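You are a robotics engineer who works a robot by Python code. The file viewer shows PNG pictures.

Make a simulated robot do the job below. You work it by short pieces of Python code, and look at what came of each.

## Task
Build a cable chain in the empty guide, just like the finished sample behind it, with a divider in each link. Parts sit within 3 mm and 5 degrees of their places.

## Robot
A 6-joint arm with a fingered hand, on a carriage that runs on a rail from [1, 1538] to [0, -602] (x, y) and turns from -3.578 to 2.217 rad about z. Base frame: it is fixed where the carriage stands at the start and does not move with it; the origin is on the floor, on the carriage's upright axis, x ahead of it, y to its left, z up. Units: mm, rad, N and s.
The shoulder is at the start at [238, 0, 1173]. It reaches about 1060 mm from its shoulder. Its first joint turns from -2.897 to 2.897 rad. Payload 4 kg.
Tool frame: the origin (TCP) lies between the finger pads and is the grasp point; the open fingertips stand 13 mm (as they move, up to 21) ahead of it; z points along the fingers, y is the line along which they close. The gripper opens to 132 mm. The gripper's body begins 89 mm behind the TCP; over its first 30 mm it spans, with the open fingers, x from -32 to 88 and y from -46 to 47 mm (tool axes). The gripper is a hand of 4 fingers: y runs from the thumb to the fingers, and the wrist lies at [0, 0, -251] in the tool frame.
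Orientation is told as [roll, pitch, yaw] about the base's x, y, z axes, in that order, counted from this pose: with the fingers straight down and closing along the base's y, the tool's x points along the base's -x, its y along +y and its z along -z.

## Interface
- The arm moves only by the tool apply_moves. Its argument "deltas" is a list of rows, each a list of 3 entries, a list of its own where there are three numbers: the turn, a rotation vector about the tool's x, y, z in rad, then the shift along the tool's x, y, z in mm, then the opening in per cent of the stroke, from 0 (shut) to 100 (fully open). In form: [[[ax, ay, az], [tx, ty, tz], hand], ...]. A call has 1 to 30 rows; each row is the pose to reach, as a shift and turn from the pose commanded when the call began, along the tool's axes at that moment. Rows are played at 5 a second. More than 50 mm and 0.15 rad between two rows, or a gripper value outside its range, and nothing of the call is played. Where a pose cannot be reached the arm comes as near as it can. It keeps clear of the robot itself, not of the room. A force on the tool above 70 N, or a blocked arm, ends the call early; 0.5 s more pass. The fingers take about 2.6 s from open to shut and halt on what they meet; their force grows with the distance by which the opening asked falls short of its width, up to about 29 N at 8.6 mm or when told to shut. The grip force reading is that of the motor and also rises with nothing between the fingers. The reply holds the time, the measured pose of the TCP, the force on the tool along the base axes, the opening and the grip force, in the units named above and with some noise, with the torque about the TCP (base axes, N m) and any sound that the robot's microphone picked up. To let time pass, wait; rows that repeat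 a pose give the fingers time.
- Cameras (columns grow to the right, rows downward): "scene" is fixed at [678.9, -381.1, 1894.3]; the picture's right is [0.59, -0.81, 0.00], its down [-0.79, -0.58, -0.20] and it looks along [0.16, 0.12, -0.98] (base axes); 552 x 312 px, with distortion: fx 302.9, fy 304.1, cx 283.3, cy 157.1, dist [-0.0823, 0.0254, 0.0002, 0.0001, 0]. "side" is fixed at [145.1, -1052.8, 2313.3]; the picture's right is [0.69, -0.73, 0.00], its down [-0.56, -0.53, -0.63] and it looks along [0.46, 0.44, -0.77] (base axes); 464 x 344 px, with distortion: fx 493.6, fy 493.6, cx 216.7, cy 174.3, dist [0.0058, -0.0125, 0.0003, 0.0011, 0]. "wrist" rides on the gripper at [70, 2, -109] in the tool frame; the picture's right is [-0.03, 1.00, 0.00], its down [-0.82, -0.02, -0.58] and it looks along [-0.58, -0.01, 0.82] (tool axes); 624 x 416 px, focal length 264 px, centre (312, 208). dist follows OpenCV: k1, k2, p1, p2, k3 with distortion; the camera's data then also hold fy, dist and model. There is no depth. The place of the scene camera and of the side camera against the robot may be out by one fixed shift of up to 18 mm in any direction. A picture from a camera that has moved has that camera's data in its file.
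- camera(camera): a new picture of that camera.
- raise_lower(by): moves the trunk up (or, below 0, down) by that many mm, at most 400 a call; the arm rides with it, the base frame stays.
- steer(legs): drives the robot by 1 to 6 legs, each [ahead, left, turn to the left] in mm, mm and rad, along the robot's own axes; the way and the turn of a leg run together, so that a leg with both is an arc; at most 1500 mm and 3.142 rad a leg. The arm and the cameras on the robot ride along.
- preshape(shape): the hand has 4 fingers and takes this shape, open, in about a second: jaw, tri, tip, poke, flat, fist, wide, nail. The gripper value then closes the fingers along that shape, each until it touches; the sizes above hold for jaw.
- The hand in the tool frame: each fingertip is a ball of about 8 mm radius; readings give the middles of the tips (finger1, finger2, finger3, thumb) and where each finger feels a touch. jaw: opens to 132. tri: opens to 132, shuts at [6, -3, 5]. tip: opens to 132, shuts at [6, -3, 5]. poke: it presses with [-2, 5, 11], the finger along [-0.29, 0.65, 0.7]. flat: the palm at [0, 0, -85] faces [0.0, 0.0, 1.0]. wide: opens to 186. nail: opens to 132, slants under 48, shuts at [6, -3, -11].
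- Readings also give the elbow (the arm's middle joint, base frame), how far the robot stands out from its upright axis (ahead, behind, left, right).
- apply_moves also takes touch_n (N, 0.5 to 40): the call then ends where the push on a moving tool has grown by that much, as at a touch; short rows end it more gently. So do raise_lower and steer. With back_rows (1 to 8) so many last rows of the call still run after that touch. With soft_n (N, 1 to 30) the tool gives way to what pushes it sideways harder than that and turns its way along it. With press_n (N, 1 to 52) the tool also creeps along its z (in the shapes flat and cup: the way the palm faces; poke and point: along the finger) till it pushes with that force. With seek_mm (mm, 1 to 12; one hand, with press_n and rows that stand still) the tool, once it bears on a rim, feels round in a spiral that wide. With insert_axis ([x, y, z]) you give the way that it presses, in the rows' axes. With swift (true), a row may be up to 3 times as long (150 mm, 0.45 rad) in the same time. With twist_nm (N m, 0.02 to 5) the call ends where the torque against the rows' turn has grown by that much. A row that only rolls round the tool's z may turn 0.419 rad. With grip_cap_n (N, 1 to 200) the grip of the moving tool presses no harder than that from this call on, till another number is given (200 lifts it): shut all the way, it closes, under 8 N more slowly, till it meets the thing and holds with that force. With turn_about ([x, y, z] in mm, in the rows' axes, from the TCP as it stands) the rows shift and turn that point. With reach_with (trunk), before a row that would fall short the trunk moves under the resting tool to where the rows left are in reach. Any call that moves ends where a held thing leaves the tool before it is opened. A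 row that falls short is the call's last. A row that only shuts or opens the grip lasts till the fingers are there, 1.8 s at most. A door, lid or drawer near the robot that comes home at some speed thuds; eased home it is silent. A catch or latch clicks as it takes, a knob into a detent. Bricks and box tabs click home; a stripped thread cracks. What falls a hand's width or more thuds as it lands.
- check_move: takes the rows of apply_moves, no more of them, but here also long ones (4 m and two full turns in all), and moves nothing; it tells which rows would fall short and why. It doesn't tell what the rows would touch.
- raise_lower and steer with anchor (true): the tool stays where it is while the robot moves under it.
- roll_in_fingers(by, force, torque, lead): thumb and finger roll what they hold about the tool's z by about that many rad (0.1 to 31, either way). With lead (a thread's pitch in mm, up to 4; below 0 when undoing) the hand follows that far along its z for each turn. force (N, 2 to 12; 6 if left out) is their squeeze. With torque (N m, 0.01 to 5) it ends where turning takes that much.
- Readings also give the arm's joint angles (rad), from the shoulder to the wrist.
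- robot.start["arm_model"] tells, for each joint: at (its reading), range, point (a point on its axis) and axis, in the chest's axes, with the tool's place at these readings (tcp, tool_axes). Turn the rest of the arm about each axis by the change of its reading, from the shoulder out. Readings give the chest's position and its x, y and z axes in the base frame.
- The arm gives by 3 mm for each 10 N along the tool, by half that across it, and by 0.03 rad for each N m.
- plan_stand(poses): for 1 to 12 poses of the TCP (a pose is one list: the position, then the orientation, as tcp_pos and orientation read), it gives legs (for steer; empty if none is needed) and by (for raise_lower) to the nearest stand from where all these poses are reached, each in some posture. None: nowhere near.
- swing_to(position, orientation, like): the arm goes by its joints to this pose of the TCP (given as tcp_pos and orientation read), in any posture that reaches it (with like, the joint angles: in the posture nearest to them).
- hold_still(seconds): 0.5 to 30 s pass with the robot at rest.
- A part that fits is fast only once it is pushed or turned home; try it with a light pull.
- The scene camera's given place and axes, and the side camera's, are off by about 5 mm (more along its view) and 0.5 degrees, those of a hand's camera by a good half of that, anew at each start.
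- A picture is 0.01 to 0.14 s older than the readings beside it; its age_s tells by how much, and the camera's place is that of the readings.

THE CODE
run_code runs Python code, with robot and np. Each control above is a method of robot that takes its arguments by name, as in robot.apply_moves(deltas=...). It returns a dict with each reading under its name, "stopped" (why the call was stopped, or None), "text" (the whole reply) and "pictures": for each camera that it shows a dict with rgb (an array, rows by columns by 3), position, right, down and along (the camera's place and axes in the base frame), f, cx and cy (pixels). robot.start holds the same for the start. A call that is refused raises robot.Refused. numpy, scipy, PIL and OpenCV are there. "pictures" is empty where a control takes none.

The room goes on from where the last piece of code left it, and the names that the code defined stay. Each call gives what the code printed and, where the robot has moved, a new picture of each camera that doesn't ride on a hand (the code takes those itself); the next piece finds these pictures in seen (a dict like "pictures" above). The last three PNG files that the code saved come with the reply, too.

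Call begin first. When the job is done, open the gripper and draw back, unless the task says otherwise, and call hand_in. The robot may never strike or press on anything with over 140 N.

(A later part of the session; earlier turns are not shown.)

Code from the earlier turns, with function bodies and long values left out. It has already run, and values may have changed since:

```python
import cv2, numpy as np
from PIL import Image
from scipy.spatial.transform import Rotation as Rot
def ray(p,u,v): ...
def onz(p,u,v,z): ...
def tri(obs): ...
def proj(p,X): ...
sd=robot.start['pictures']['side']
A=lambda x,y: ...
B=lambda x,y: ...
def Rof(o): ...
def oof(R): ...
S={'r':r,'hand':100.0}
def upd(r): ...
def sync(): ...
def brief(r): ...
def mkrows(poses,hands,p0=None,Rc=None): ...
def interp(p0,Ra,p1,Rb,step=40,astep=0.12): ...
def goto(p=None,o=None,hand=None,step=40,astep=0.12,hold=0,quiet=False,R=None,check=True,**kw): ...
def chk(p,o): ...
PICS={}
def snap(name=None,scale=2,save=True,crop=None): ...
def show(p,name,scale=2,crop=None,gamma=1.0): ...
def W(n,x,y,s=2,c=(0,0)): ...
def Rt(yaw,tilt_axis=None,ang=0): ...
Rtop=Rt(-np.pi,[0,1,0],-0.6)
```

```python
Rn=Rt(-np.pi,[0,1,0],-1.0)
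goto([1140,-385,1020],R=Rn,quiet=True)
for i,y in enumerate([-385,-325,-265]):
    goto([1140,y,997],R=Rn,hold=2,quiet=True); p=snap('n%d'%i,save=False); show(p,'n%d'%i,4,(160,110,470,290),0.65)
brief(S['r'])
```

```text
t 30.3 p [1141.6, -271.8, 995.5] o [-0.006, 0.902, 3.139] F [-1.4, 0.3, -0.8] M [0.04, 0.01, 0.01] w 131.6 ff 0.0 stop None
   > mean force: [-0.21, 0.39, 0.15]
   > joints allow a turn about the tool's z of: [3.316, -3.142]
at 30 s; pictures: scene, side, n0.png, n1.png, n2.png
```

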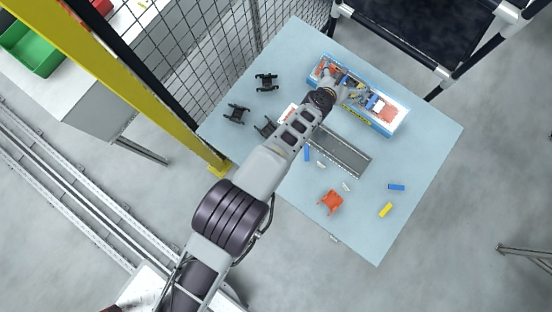

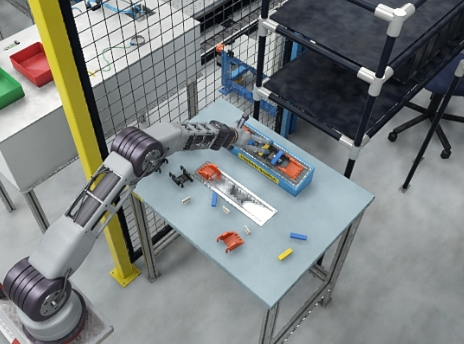

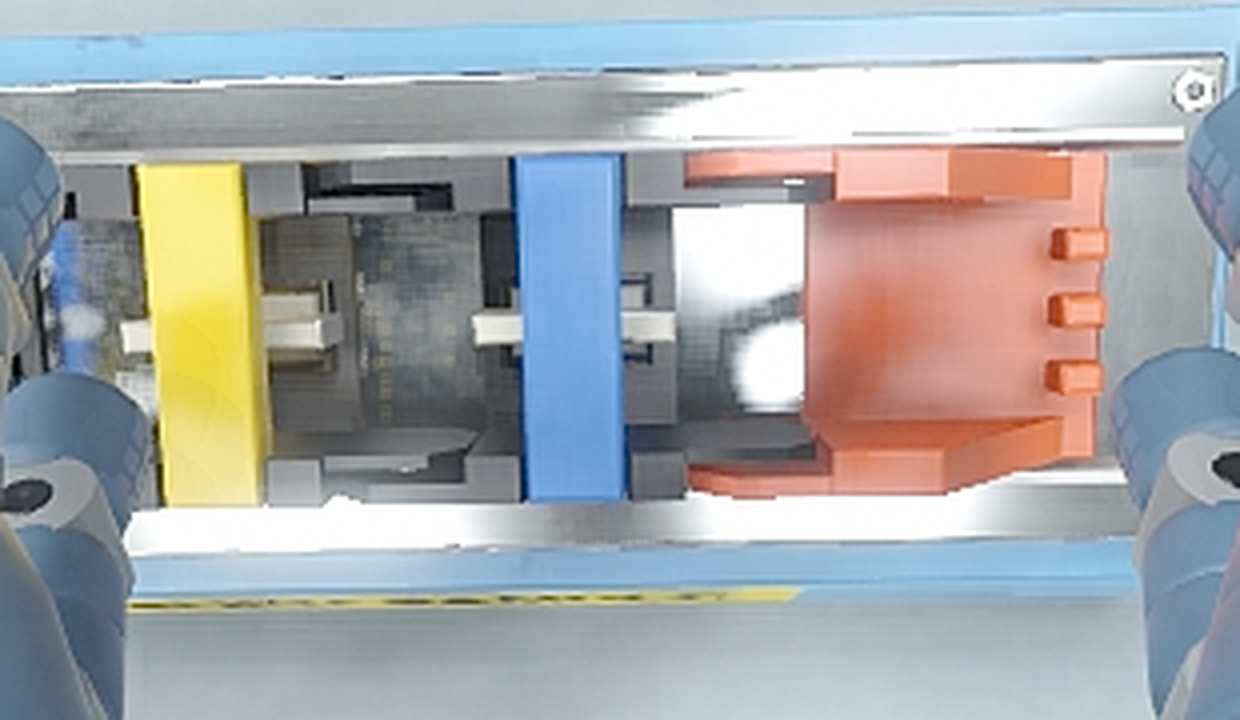

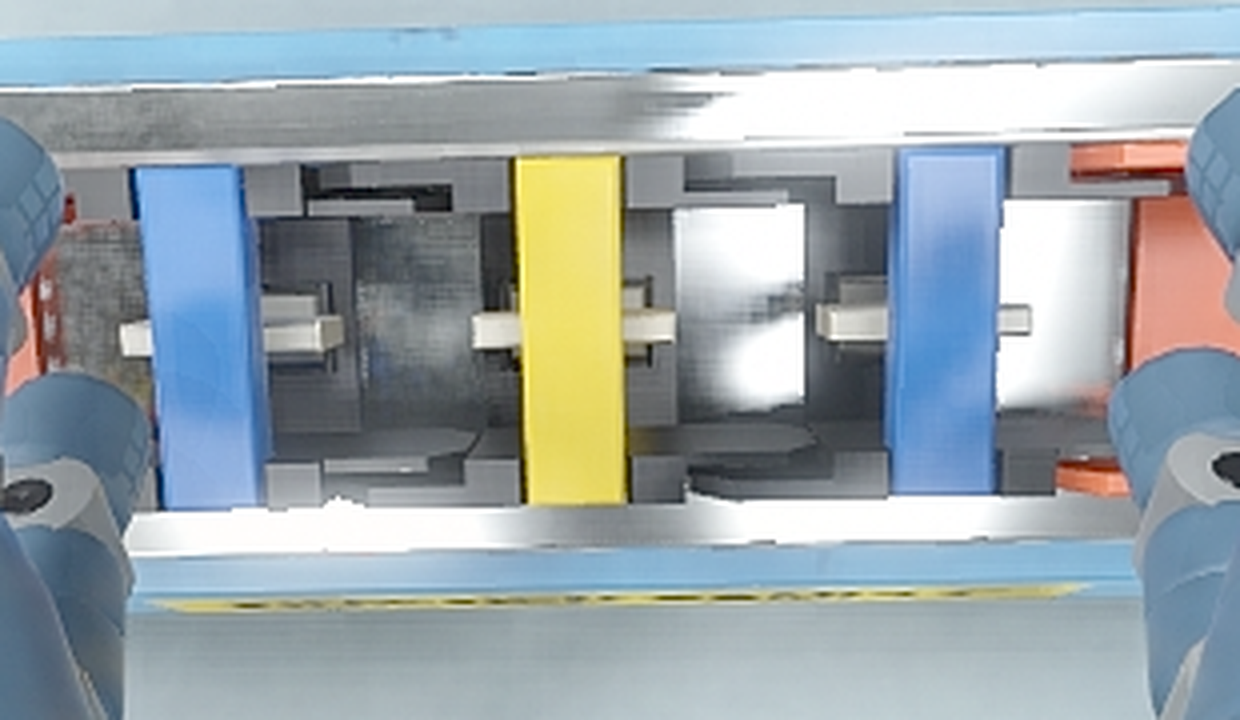

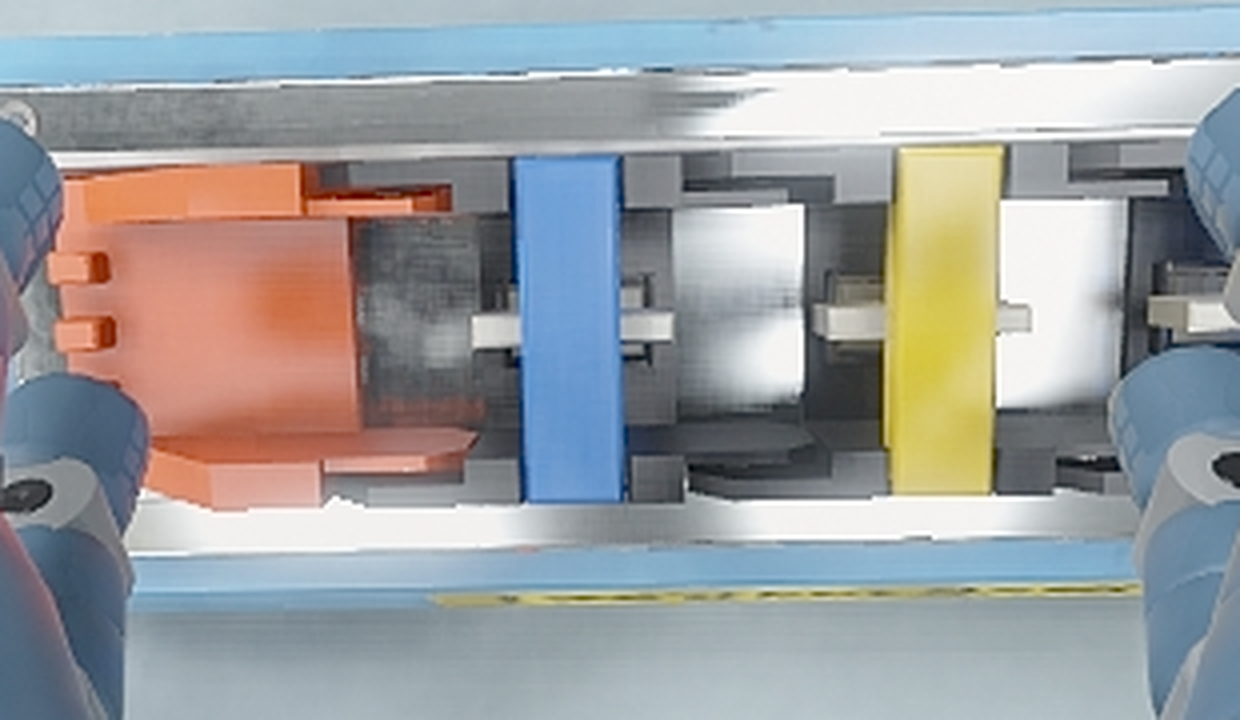

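```python
print(S['r']['text']); print(oof(S['cR']),S['cp'])
for k in ['n0','n1','n2']: print(PICS[k]['tcp'],oof(PICS[k]['R']),PICS[k]['position'],PICS[k]['along'])
```

```text
clock: 30.3
tcp_pos: [1141.6, -271.8, 995.5]
orientation: [-0.006, 0.902, 3.139]
contact_force: [-1.4, 0.3, -0.8]
mean force: [-0.21, 0.39, 0.15]
moment: [0.04, 0.01, 0.01]
grip_width: 131.6
finger_force: 0.0
shape: jaw
fingertips: [[17.1, 73.9, 5.5], [-17.0, 73.9, 5.0], [-16.5, -74.3, 5.0], [17.4, -74.2, 5.2]]
joint angles: [-0.08, 1.044, 0.0, 1.189, 1.712, -0.061, -0.091]
elbow: [622.4, -297.9, 1350.6]
joints allow a turn about the tool's z of: [3.316, -3.142]
trunk travel left (down, up): [-488.0, 140.0]
robot x, y, heading: [0.6, -328.8, -0.004]
stands out: [1168.0, 300.0, 2097.0, 503.0]
chest position: [238.5, -328.8, 1172.7]
chest axes: [[1.0, 0.0, 0.0], [0.0, 1.0, 0.0], [0.0, 0.0, 1.0]]
[0.   1.   3.14] [1140. -265.  997.]
[1141.1 -389.9  995.8] [-0.    0.91  3.14] [1097.  -393.  1117.2] [ 0.29  0.02 -0.96]
[1140.1 -330.5  995.8] [-0.    0.9   3.14] [1099.  -332.7 1117.3] [ 0.28  0.02 -0.96]
[1141.6 -271.8  995.5] [-0.01  0.9   3.14] [1098.1 -274.3 1117.9] [ 0.28  0.02 -0.96]
at 30 s; pictures: none, as the robot has not moved
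```

```python
sync()
goto(S['p']+[-30,0,60],hold=1); print(S['r']['joint angles'])
goto([1080,-420,1080],hold=1); print(S['r']['joint angles'])
goto([950,-420,1080],R=Rt(-np.pi),hold=1); print(S['r']['joint angles'])
```

```text
t 31.3 p [1109.2, -270.1, 1055.6] o [-0.003, 0.906, 3.142] F [0.4, 0.6, 0.6] M [0.0, -0.01, -0.01] w 131.6 ff 0.1 stop None
   > joints allow a turn about the tool's z of: [3.491, -3.142]
[-0.084, 0.89, 0.0, 1.337, 1.733, -0.065, -0.11]
t 32.7 p [1077.9, -419.9, 1081.2] o [-0.004, 0.905, -3.141] F [-0.5, 0.1, -0.7] M [-0.01, 0.01, -0.04] w 131.6 ff 0.0 stop None
   > joints allow a turn about the tool's z of: [3.142, -2.967]
[0.141, 0.798, 0.0, 1.449, 1.602, 0.115, -0.119]
t 33.2 p [1075.2, -419.3, 1081.1] o [0.002, 0.887, -3.138] F [0.0, -0.3, 0.2] M [-0.04, -0.01, 0.02] w 131.6 ff 0.1 stop None
   > out of reach, approached as far as the arm can: row 1 (row 1: the arm can't take that pose from this posture; short by 13.0 mm and 0.087 rad)
   > joints allow a turn about the tool's z of: [2.967, -3.316]
[0.141, 0.794, 0.0, 1.445, 1.386, 0.113, 0.094]
at 33 s; pictures: scene, side
```

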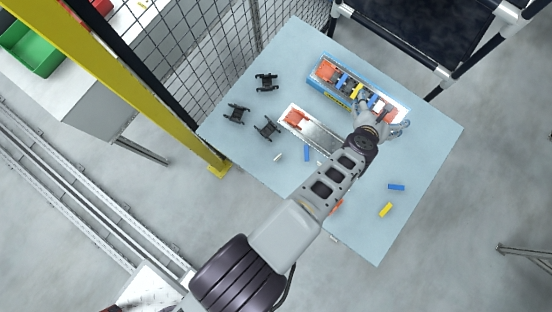

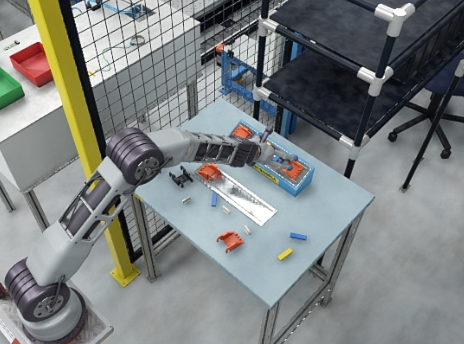

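```python
def goto(p=None,o=None,hand=None,step=40,astep=0.12,hold=0,quiet=False,R=None,**kw):
    p=S['cp'].copy() if p is None else np.array(p,float)
    R=(S['cR'] if o is None else Rof(o)) if R is None else R
    if hand is not None: S['hand']=hand
    poses=interp(S['cp'],S['cR'],p,R,step,astep); poses+= [poses[-1]]*hold
    bad=False
    while poses:
        ch=poses[:30]; poses=poses[30:]
        r=robot.apply_moves(deltas=mkrows(ch,[S['hand']]*len(ch)),**kw); upd(r)
        short='out of reach' in r['text']
        if r['stopped'] or short or 'press_n' in kw or 'soft_n' in kw:
            sync()
            if r['stopped'] or short:
                bad=True; break
        else:
            S['cp'],S['cR']=ch[-1][0].copy(),ch[-1][1].copy()
    if not quiet or bad: brief(r)
    if bad and not any(k in kw for k in ('touch_n','press_n','twist_nm')): raise RuntimeError('move ended early')
    return r
sync()
r=robot.swing_to(position=[950,-420,1100],orientation=[0,0,-3.0],like=[0.13,0.8,0,1.0,0,1.3,1.3]); upd(r); print(r['text'])
S['cp']=np.array([950,-420,1100.]);S['cR']=Rof([0,0,-3.0])
```

```text
clock: 35.7
tcp_pos: [950.0, -420.5, 1100.1]
orientation: [0.001, -0.002, -3.001]
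contact_force: [-0.4, -0.5, 0.8]
moment: [-0.01, 0.01, 0.01]
grip_width: 131.6
finger_force: 0.0
shape: jaw
fingertips: [[17.1, 73.9, 5.5], [-17.0, 73.9, 5.0], [-16.5, -74.3, 5.0], [17.4, -74.2, 5.2]]
joint angles: [0.127, 0.857, 0.0, 1.004, -0.002, 1.283, 1.302]
elbow: [581.7, -373.6, 1422.1]
trunk travel left (down, up): [-488.0, 140.0]
robot x, y, heading: [0.6, -328.7, -0.004]
stands out: [1045.0, 300.0, 2097.0, 503.0]
chest position: [238.5, -328.7, 1172.7]
chest axes: [[1.0, 0.0, 0.0], [0.0, 1.0, 0.0], [0.0, 0.0, 1.0]]
at 36 s; pictures: scene, side
```

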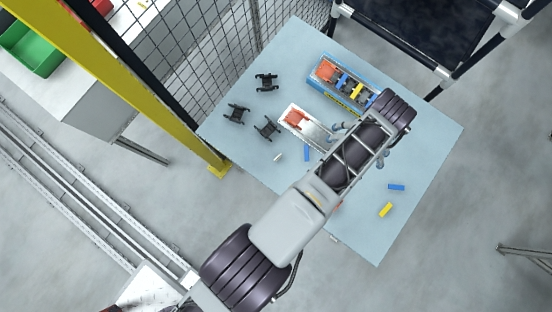

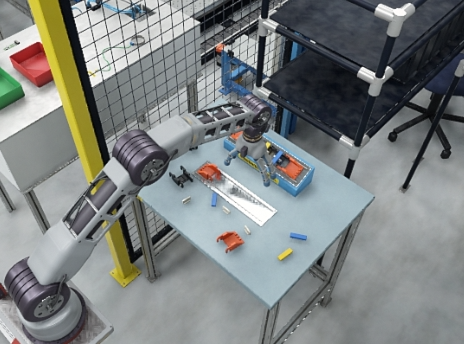

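```python
def snap(name=None,scale=2,save=True,crop=None,gamma=1.0):
    rr=robot.camera(camera='wrist'); p=rr['pictures']['wrist']
    if 'tcp_pos' in rr: upd(rr)
    p['tcp']=S['p'].copy(); p['R']=S['R'].copy()
    if name:
        PICS[name]=p
        if save: show(p,name,scale,crop,gamma)
    S['rr']=rr
    return p
def camoff(p):
    Rc=np.stack([p['right'],p['down'],p['along']],1)
    return p['R'].T@(p['position']-p['tcp']), Rot.from_matrix(p['R'].T@Rc).as_rotvec()
for i in range(3):
    p=snap(); print(S['rr']['text'][:300]); print(camoff(p))
for k,p in PICS.items(): print(k,camoff(p)[0],camoff(p)[1]*100)
goto([826,-440,960],[0,0,-np.pi/2],hold=2); snap('o1')
```

```text
taken
(array([  69.03,    1.83, -107.84]), array([-0.48, -0.49,  1.54]))
taken
(array([  69.03,    1.83, -107.84]), array([-0.48, -0.49,  1.54]))
taken
(array([  69.03,    1.83, -107.84]), array([-0.48, -0.49,  1.54]))
v1 [  68.41    3.64 -107.33] [-47.62 -48.78 153.86]
v2 [  69.64    3.08 -107.59] [-47.64 -49.21 154.18]
s1 [  70.27    1.75 -107.36] [-47.74 -49.28 153.86]
s2 [  68.66    0.74 -107.39] [-47.96 -49.18 154.03]
s3 [  68.15    1.74 -106.64] [-47.92 -49.21 154.14]
n0 [  68.56    2.68 -109.47] [-47.93 -48.9  154.16]
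n1 [  70.06    1.84 -107.45] [-47.64 -49.16 154.11]
n2 [  69.06    1.95 -110.03] [-47.88 -48.86 154.21]
t 38.6 p [826.2, -439.8, 960.1] o [0.006, 0.0, -1.566] F [0.4, 0.8, -0.8] M [0.02, 0.01, -0.04] w 131.6 ff 0.0 stop None
   > mean force: [0.16, 0.36, -0.72]
   > joints allow a turn about the tool's z of: [3.142, -2.793]
at 39 s; pictures: scene, side, o1.png
```

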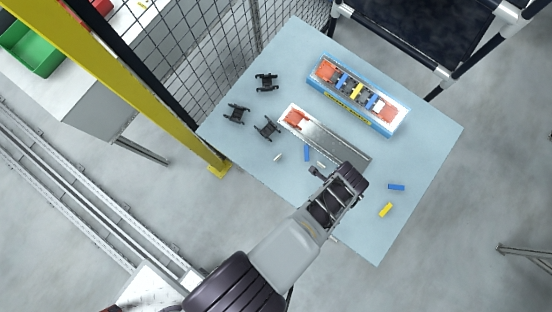

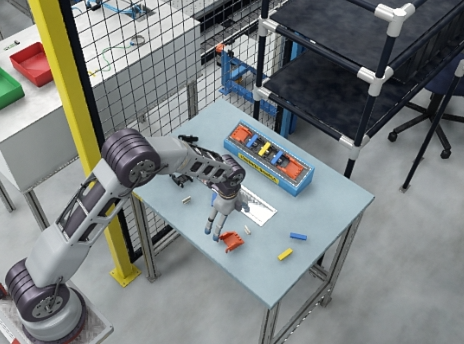

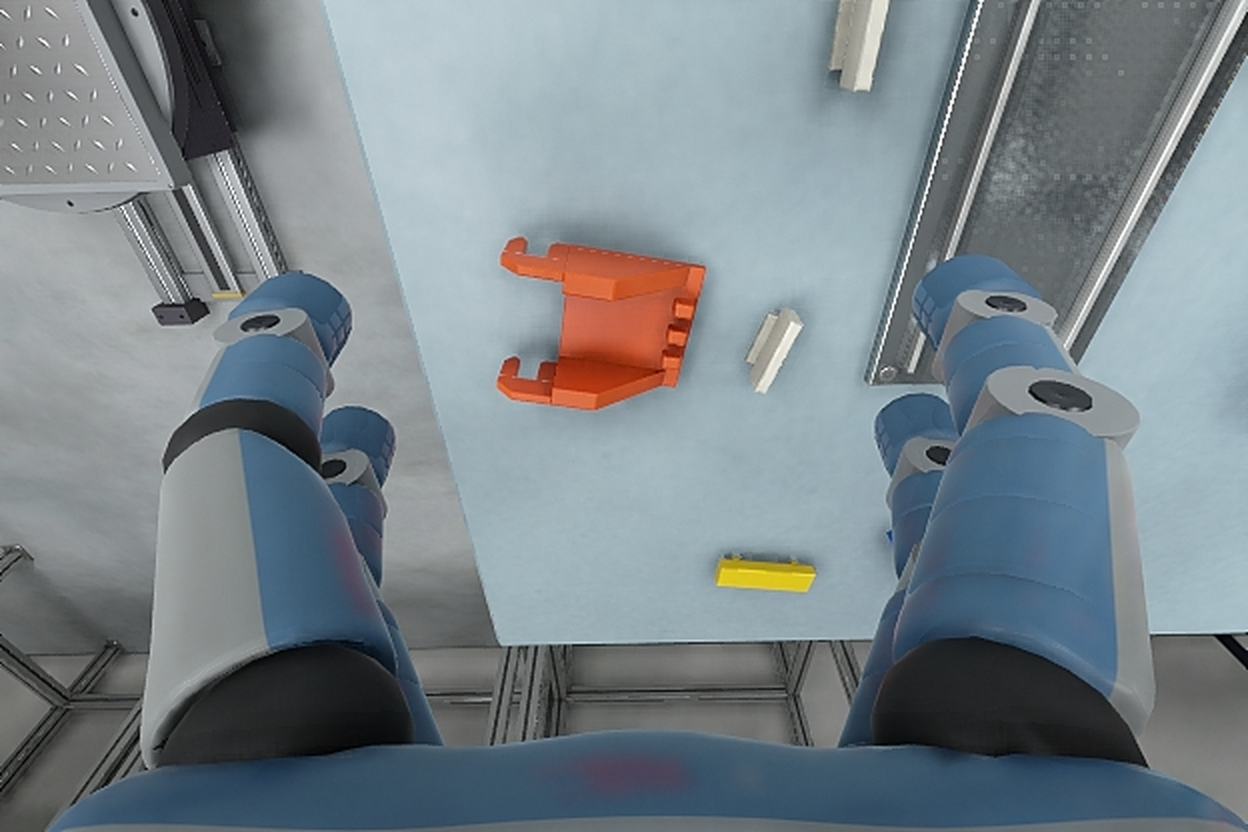

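```python
Rs=Rt(-np.pi/2,[1,0,0],-0.45); print(Rs)
goto([826,-440,925],R=Rs,hold=2); p=snap('o2'); print(p['position'],p['along'])
show(p,'a',6,(220,110,440,250))
```

```text
[[-0.    1.    0.  ]
 [ 0.9   0.   -0.43]
 [-0.43 -0.   -0.9 ]]
t 40.0 p [826.2, -440.0, 925.1] o [0.003, -0.45, -1.569] F [-0.5, 0.1, 0.3] M [-0.01, 0.02, 0.01] w 131.6 ff 0.1 stop None
   > mean force: [-0.06, 0.47, -0.1]
   > joints allow a turn about the tool's z of: [2.443, -3.491]
[ 827.6 -330.3  992.4] [-0.01 -0.87 -0.48]
at 40 s; pictures: scene, side, o2.png, a.png
```

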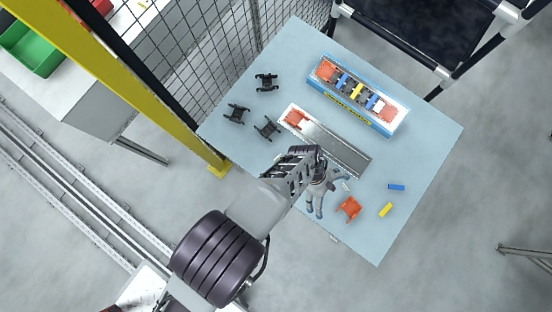

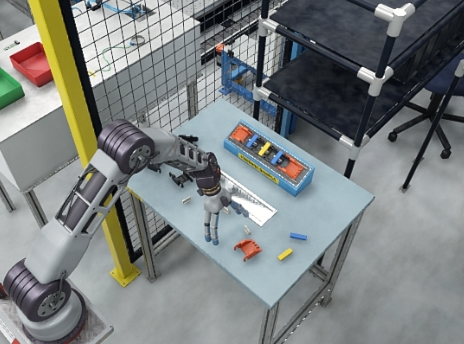

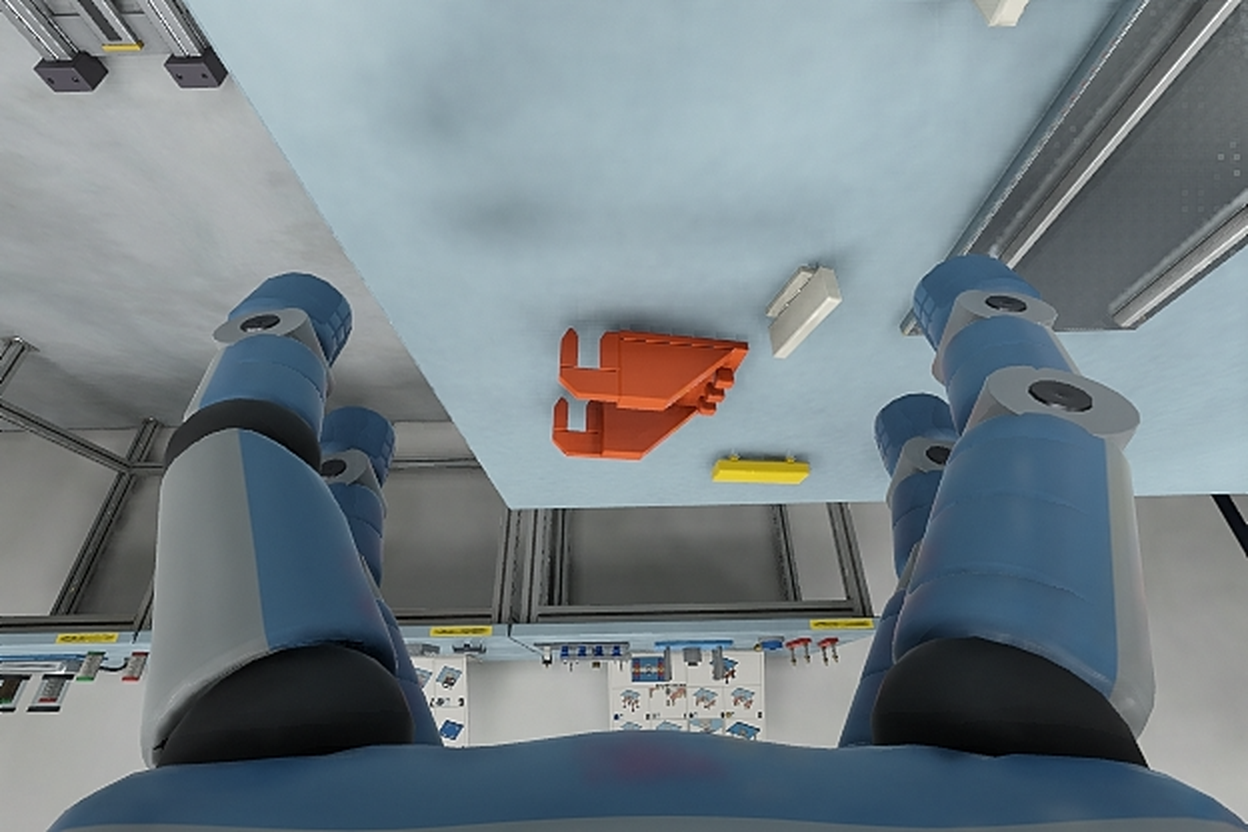

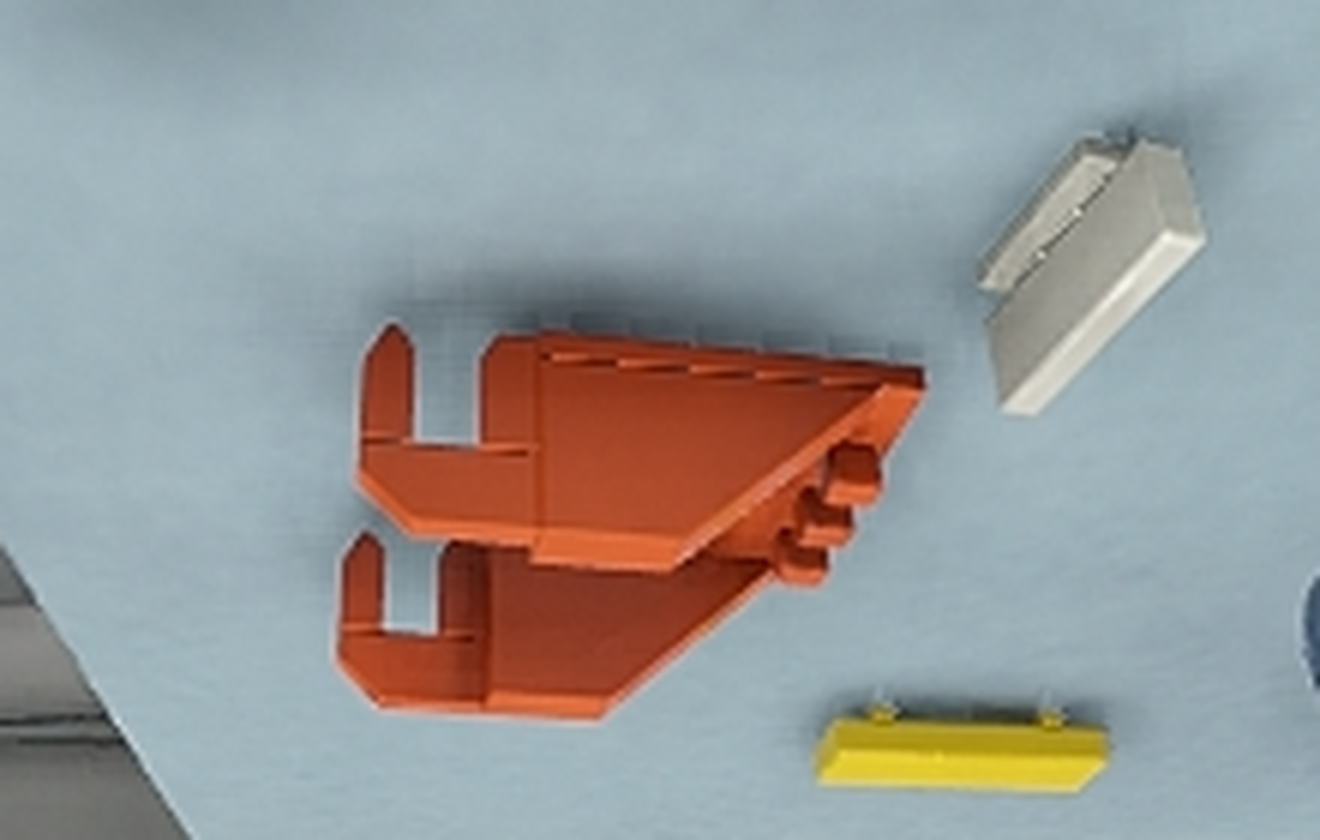

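```python
print(onz(*W('o1',704,267),870), onz(*W('o2',748,346),870))
print(onz(*W('o1',783,310),880), onz(*W('o2',821,266),880))
goto([826,-440,1000],quiet=True)
goto([700,-440,1100],[0,0,-np.pi/2],hold=1)
```

```text
[ 857.82 -440.66  870.  ] [ 873.74 -497.02  870.  ]
[ 887.59 -454.55  880.  ] [ 884.19 -445.07  880.  ]
t 42.5 p [701.5, -440.1, 1101.5] o [0.004, 0.003, -1.569] F [0.0, -0.4, 0.5] M [0.02, -0.01, 0.03] w 131.6 ff 0.0 stop None
   > joints allow a turn about the tool's z of: [3.142, -2.793]
at 43 s; pictures: scene, side
```

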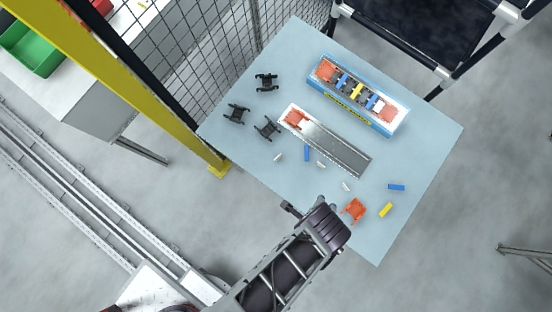

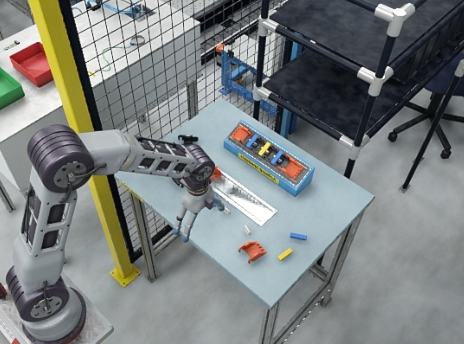

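```python
def orange_c(p,box):
    im=p['rgb'].astype(int); m=(im[...,0]>150)&(im[...,0]-im[...,2]>80)&(im[...,1]<140)
    mm=np.zeros_like(m); mm[box[1]:box[3],box[0]:box[2]]=True; v,u=np.nonzero(m&mm); return u.mean(),v.mean(),len(u)
print(orange_c(sd,(200,225,290,280)))
for i in range(3):
    p=robot.camera(camera='side')['pictures']['side']; c=orange_c(p,(200,225,290,280)); print(c,onz(p,c[0],c[1],878)); robot.hold_still(seconds=2)
```

```text
(np.float64(232.20625), np.float64(239.3), 160)
(np.float64(254.29310344827587), np.float64(249.32758620689654), 174) [ 849.86 -557.33  878.  ]
(np.float64(254.2191011235955), np.float64(249.32022471910113), 178) [ 849.72 -557.13  878.  ]
(np.float64(254.23033707865167), np.float64(249.29775280898878), 178) [ 849.81 -557.1   878.  ]
at 49 s; pictures: scene, side
```

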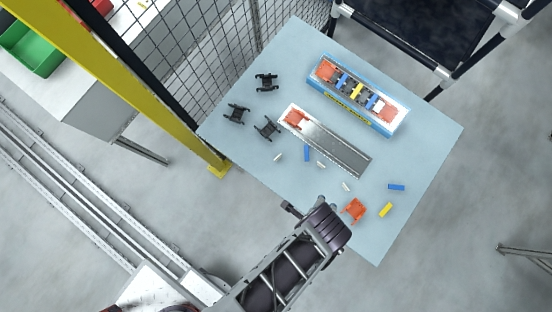

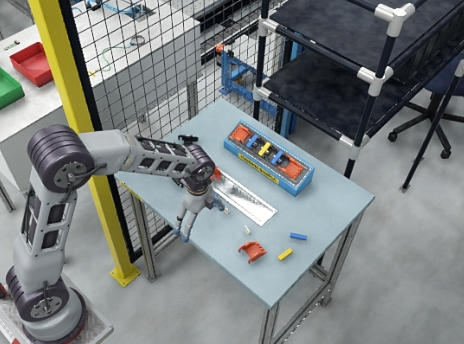

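```python
goto([850,-300,1020],[0,0,-0.8],quiet=True)
goto([950,-215,950],[0,0,0],hold=2); p=snap('g1')
Rs=Rt(0,[0,1,0],-0.45)
goto([965,-215,930],R=Rs,hold=2); p=snap('g2');show(p,'a',6,(220,90,440,230),0.8)
print(S['r']['joint angles'])
```

```text
t 52.2 p [949.2, -213.9, 949.3] o [-0.001, 0.006, 0.004] F [0.0, 0.1, 0.8] M [-0.02, 0.0, 0.01] w 131.6 ff 0.0 stop None
   > mean force: [0.32, 0.18, -0.09]
   > joints allow a turn about the tool's z of: [4.363, -1.571]
t 53.5 p [965.3, -215.5, 930.3] o [0.002, -0.447, -0.002] F [0.6, -0.3, -0.4] M [0.0, -0.01, 0.0] w 131.6 ff 0.1 stop None
   > mean force: [0.03, -0.01, 0.31]
   > joints allow a turn about the tool's z of: [4.189, -1.92]
[-0.182, 0.876, 0.0, 1.546, -0.276, 0.29, -1.14]
at 54 s; pictures: scene, side, g1.png, g2.png, a.png
```

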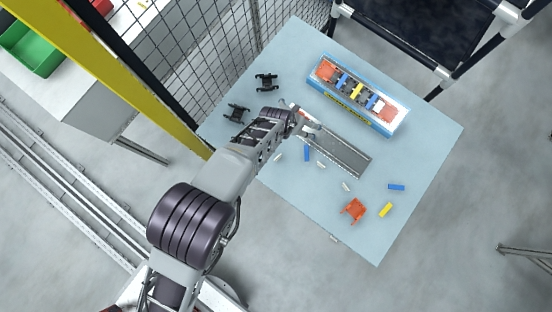

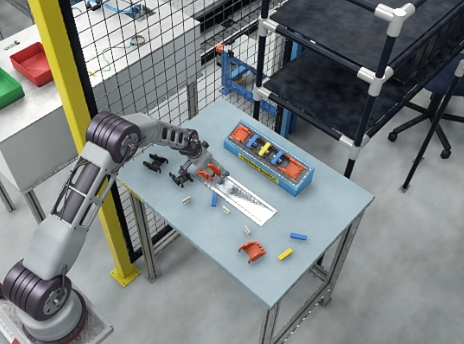

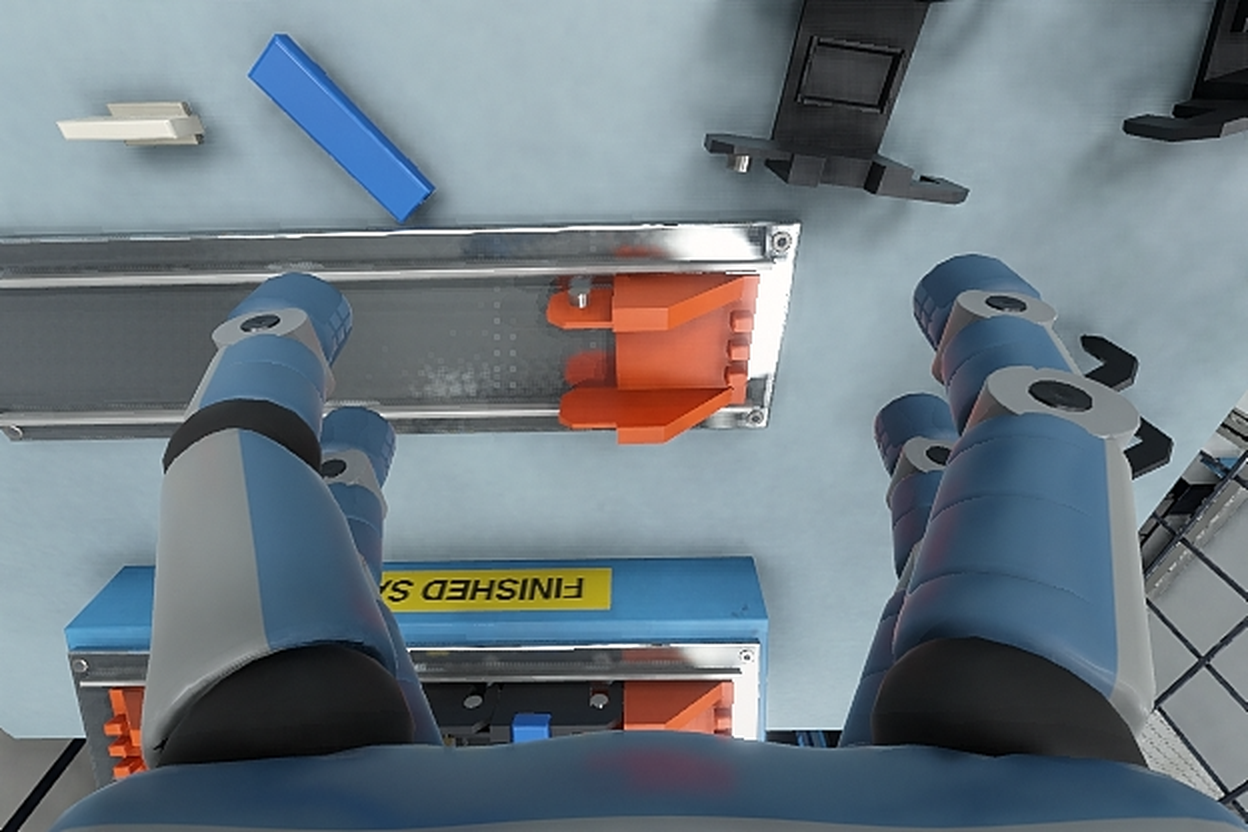

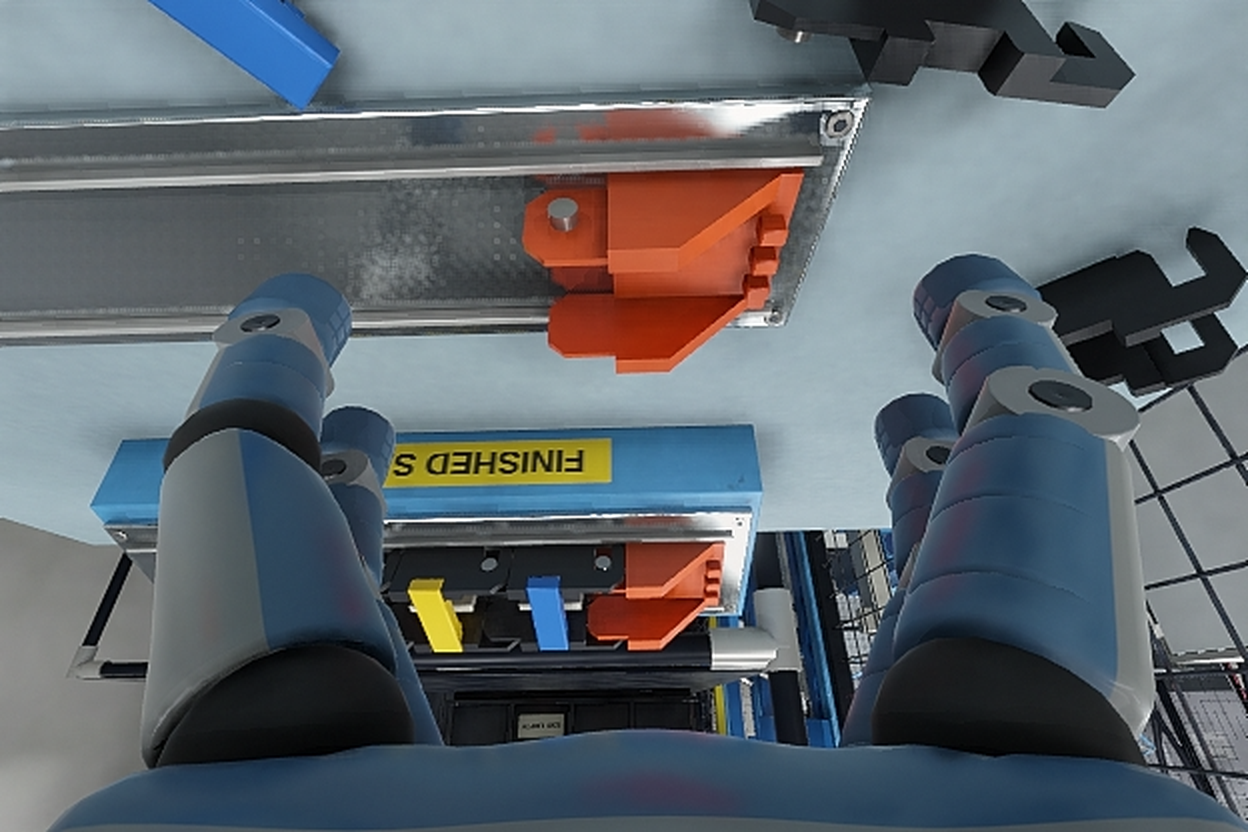

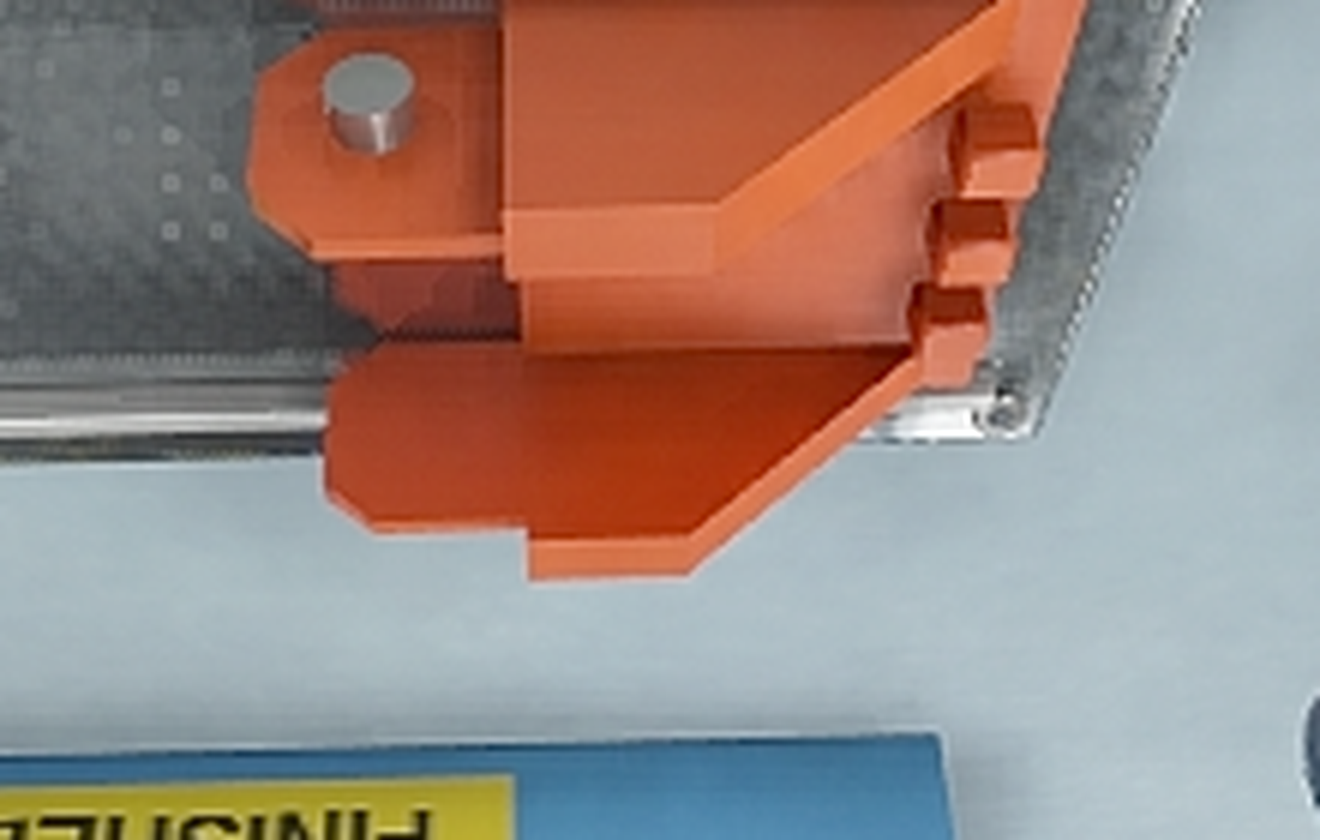

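```python
goto([975,-215,945],[0,0,0],quiet=True,hold=3); p=snap('g3',save=False)
goto([984,-215,945],[0,0,1.3],quiet=True,hold=3); p=snap('g4',save=False)
goto([975,-215,945],[0,0,0],quiet=True)
goto([984,-205,945],[0,0,-np.pi/2],quiet=True,hold=3); p=snap('g5',save=False)
goto([990,-205,945],[0,0,-3.1],quiet=True,hold=3); p=snap('g6',save=False)
def crop_at(n,X,half=(70,60),scale=8,gamma=1.0):
    p=PICS[n]; u,v=proj(p,X)[0]; u0=int(np.clip(u-half[0],0,624-2*half[0])); v0=int(np.clip(v-half[1],0,416-2*half[1]))
    im=p['rgb'][v0:v0+2*half[1],u0:u0+2*half[0]]
    im=(255*(im/255.)**gamma).astype(np.uint8)
    return cv2.resize(im,None,fx=scale,fy=scale,interpolation=cv2.INTER_CUBIC),(u0,v0)
for n in ['g3','g4','g5']:
    im,c=crop_at(n,[985,-200,885],(75,65),8); print(n,c); Image.fromarray(im).save(n+'.png')
```

```text
g3 (259, 94)
g4 (243, 102)
g5 (236, 76)
at 67 s; pictures: scene, side, g3.png, g4.png, g5.png
```

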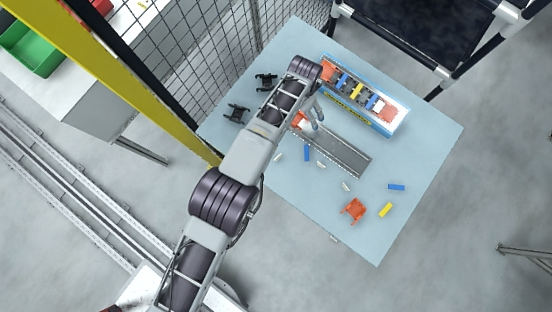

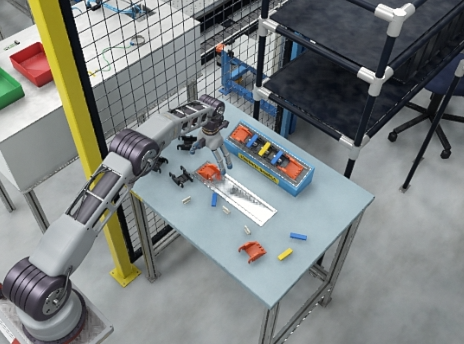

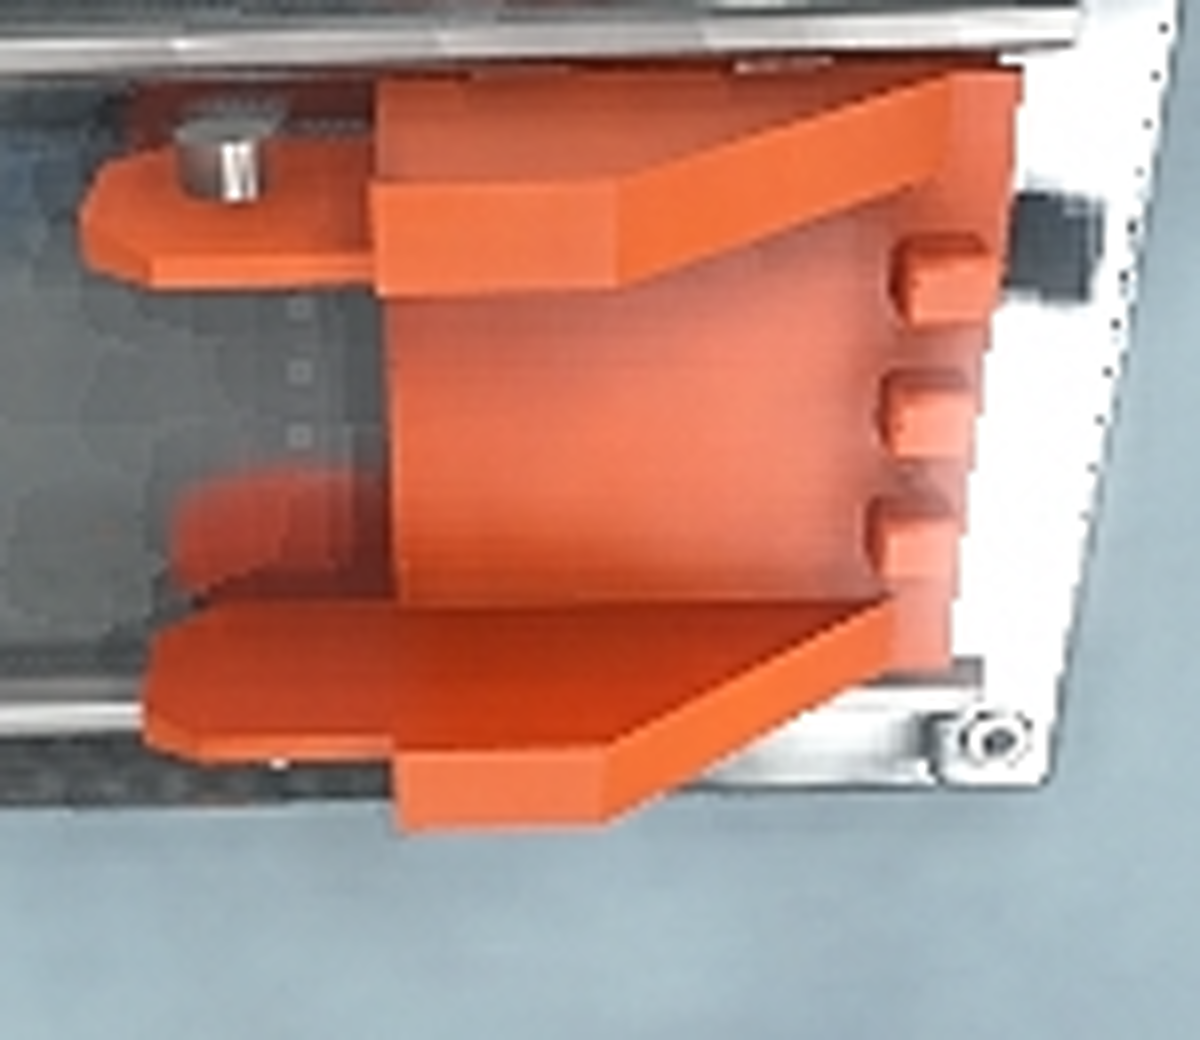

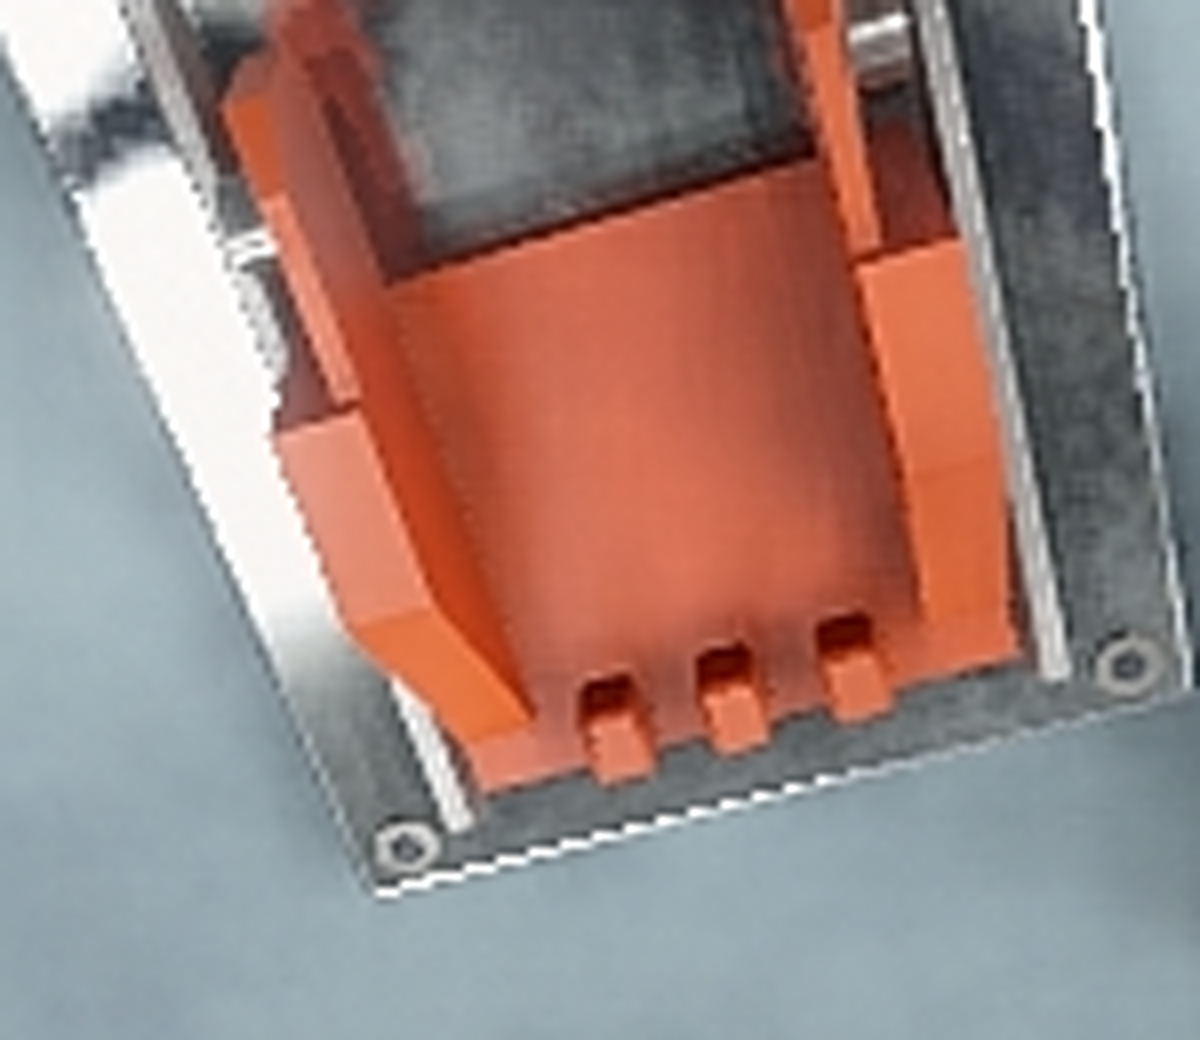

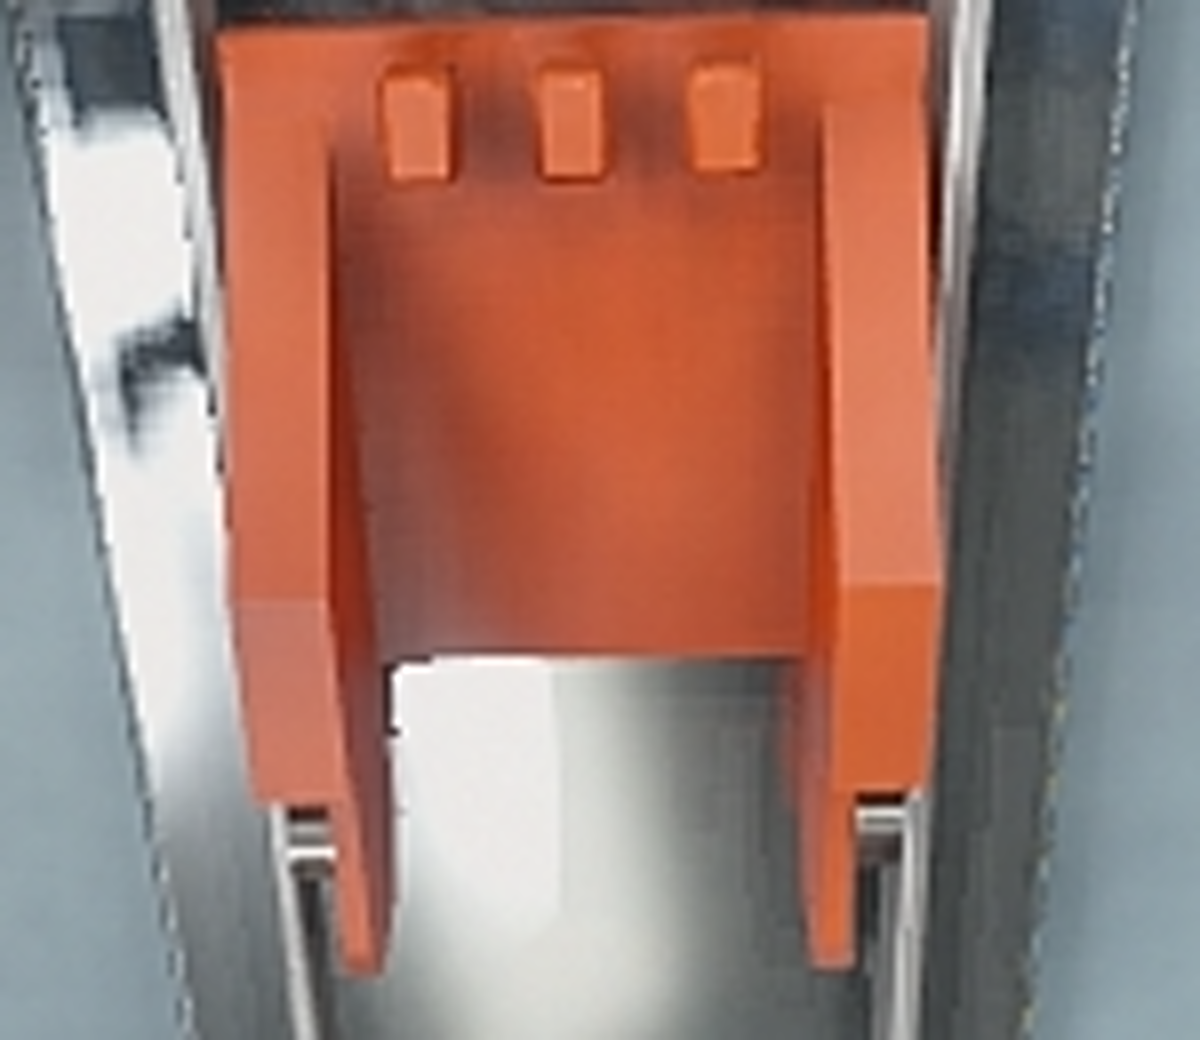

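```python
for n in ['g6','g1','g2']:
    im,c=crop_at(n,[985,-200,885],(75,65),8); print(n,c); Image.fromarray(im).save(n+'.png')
```

```text
g6 (229, 88)
g1 (256, 124)
g2 (262, 85)
at 67 s; pictures: g6.png, g1.png, g2.png
```

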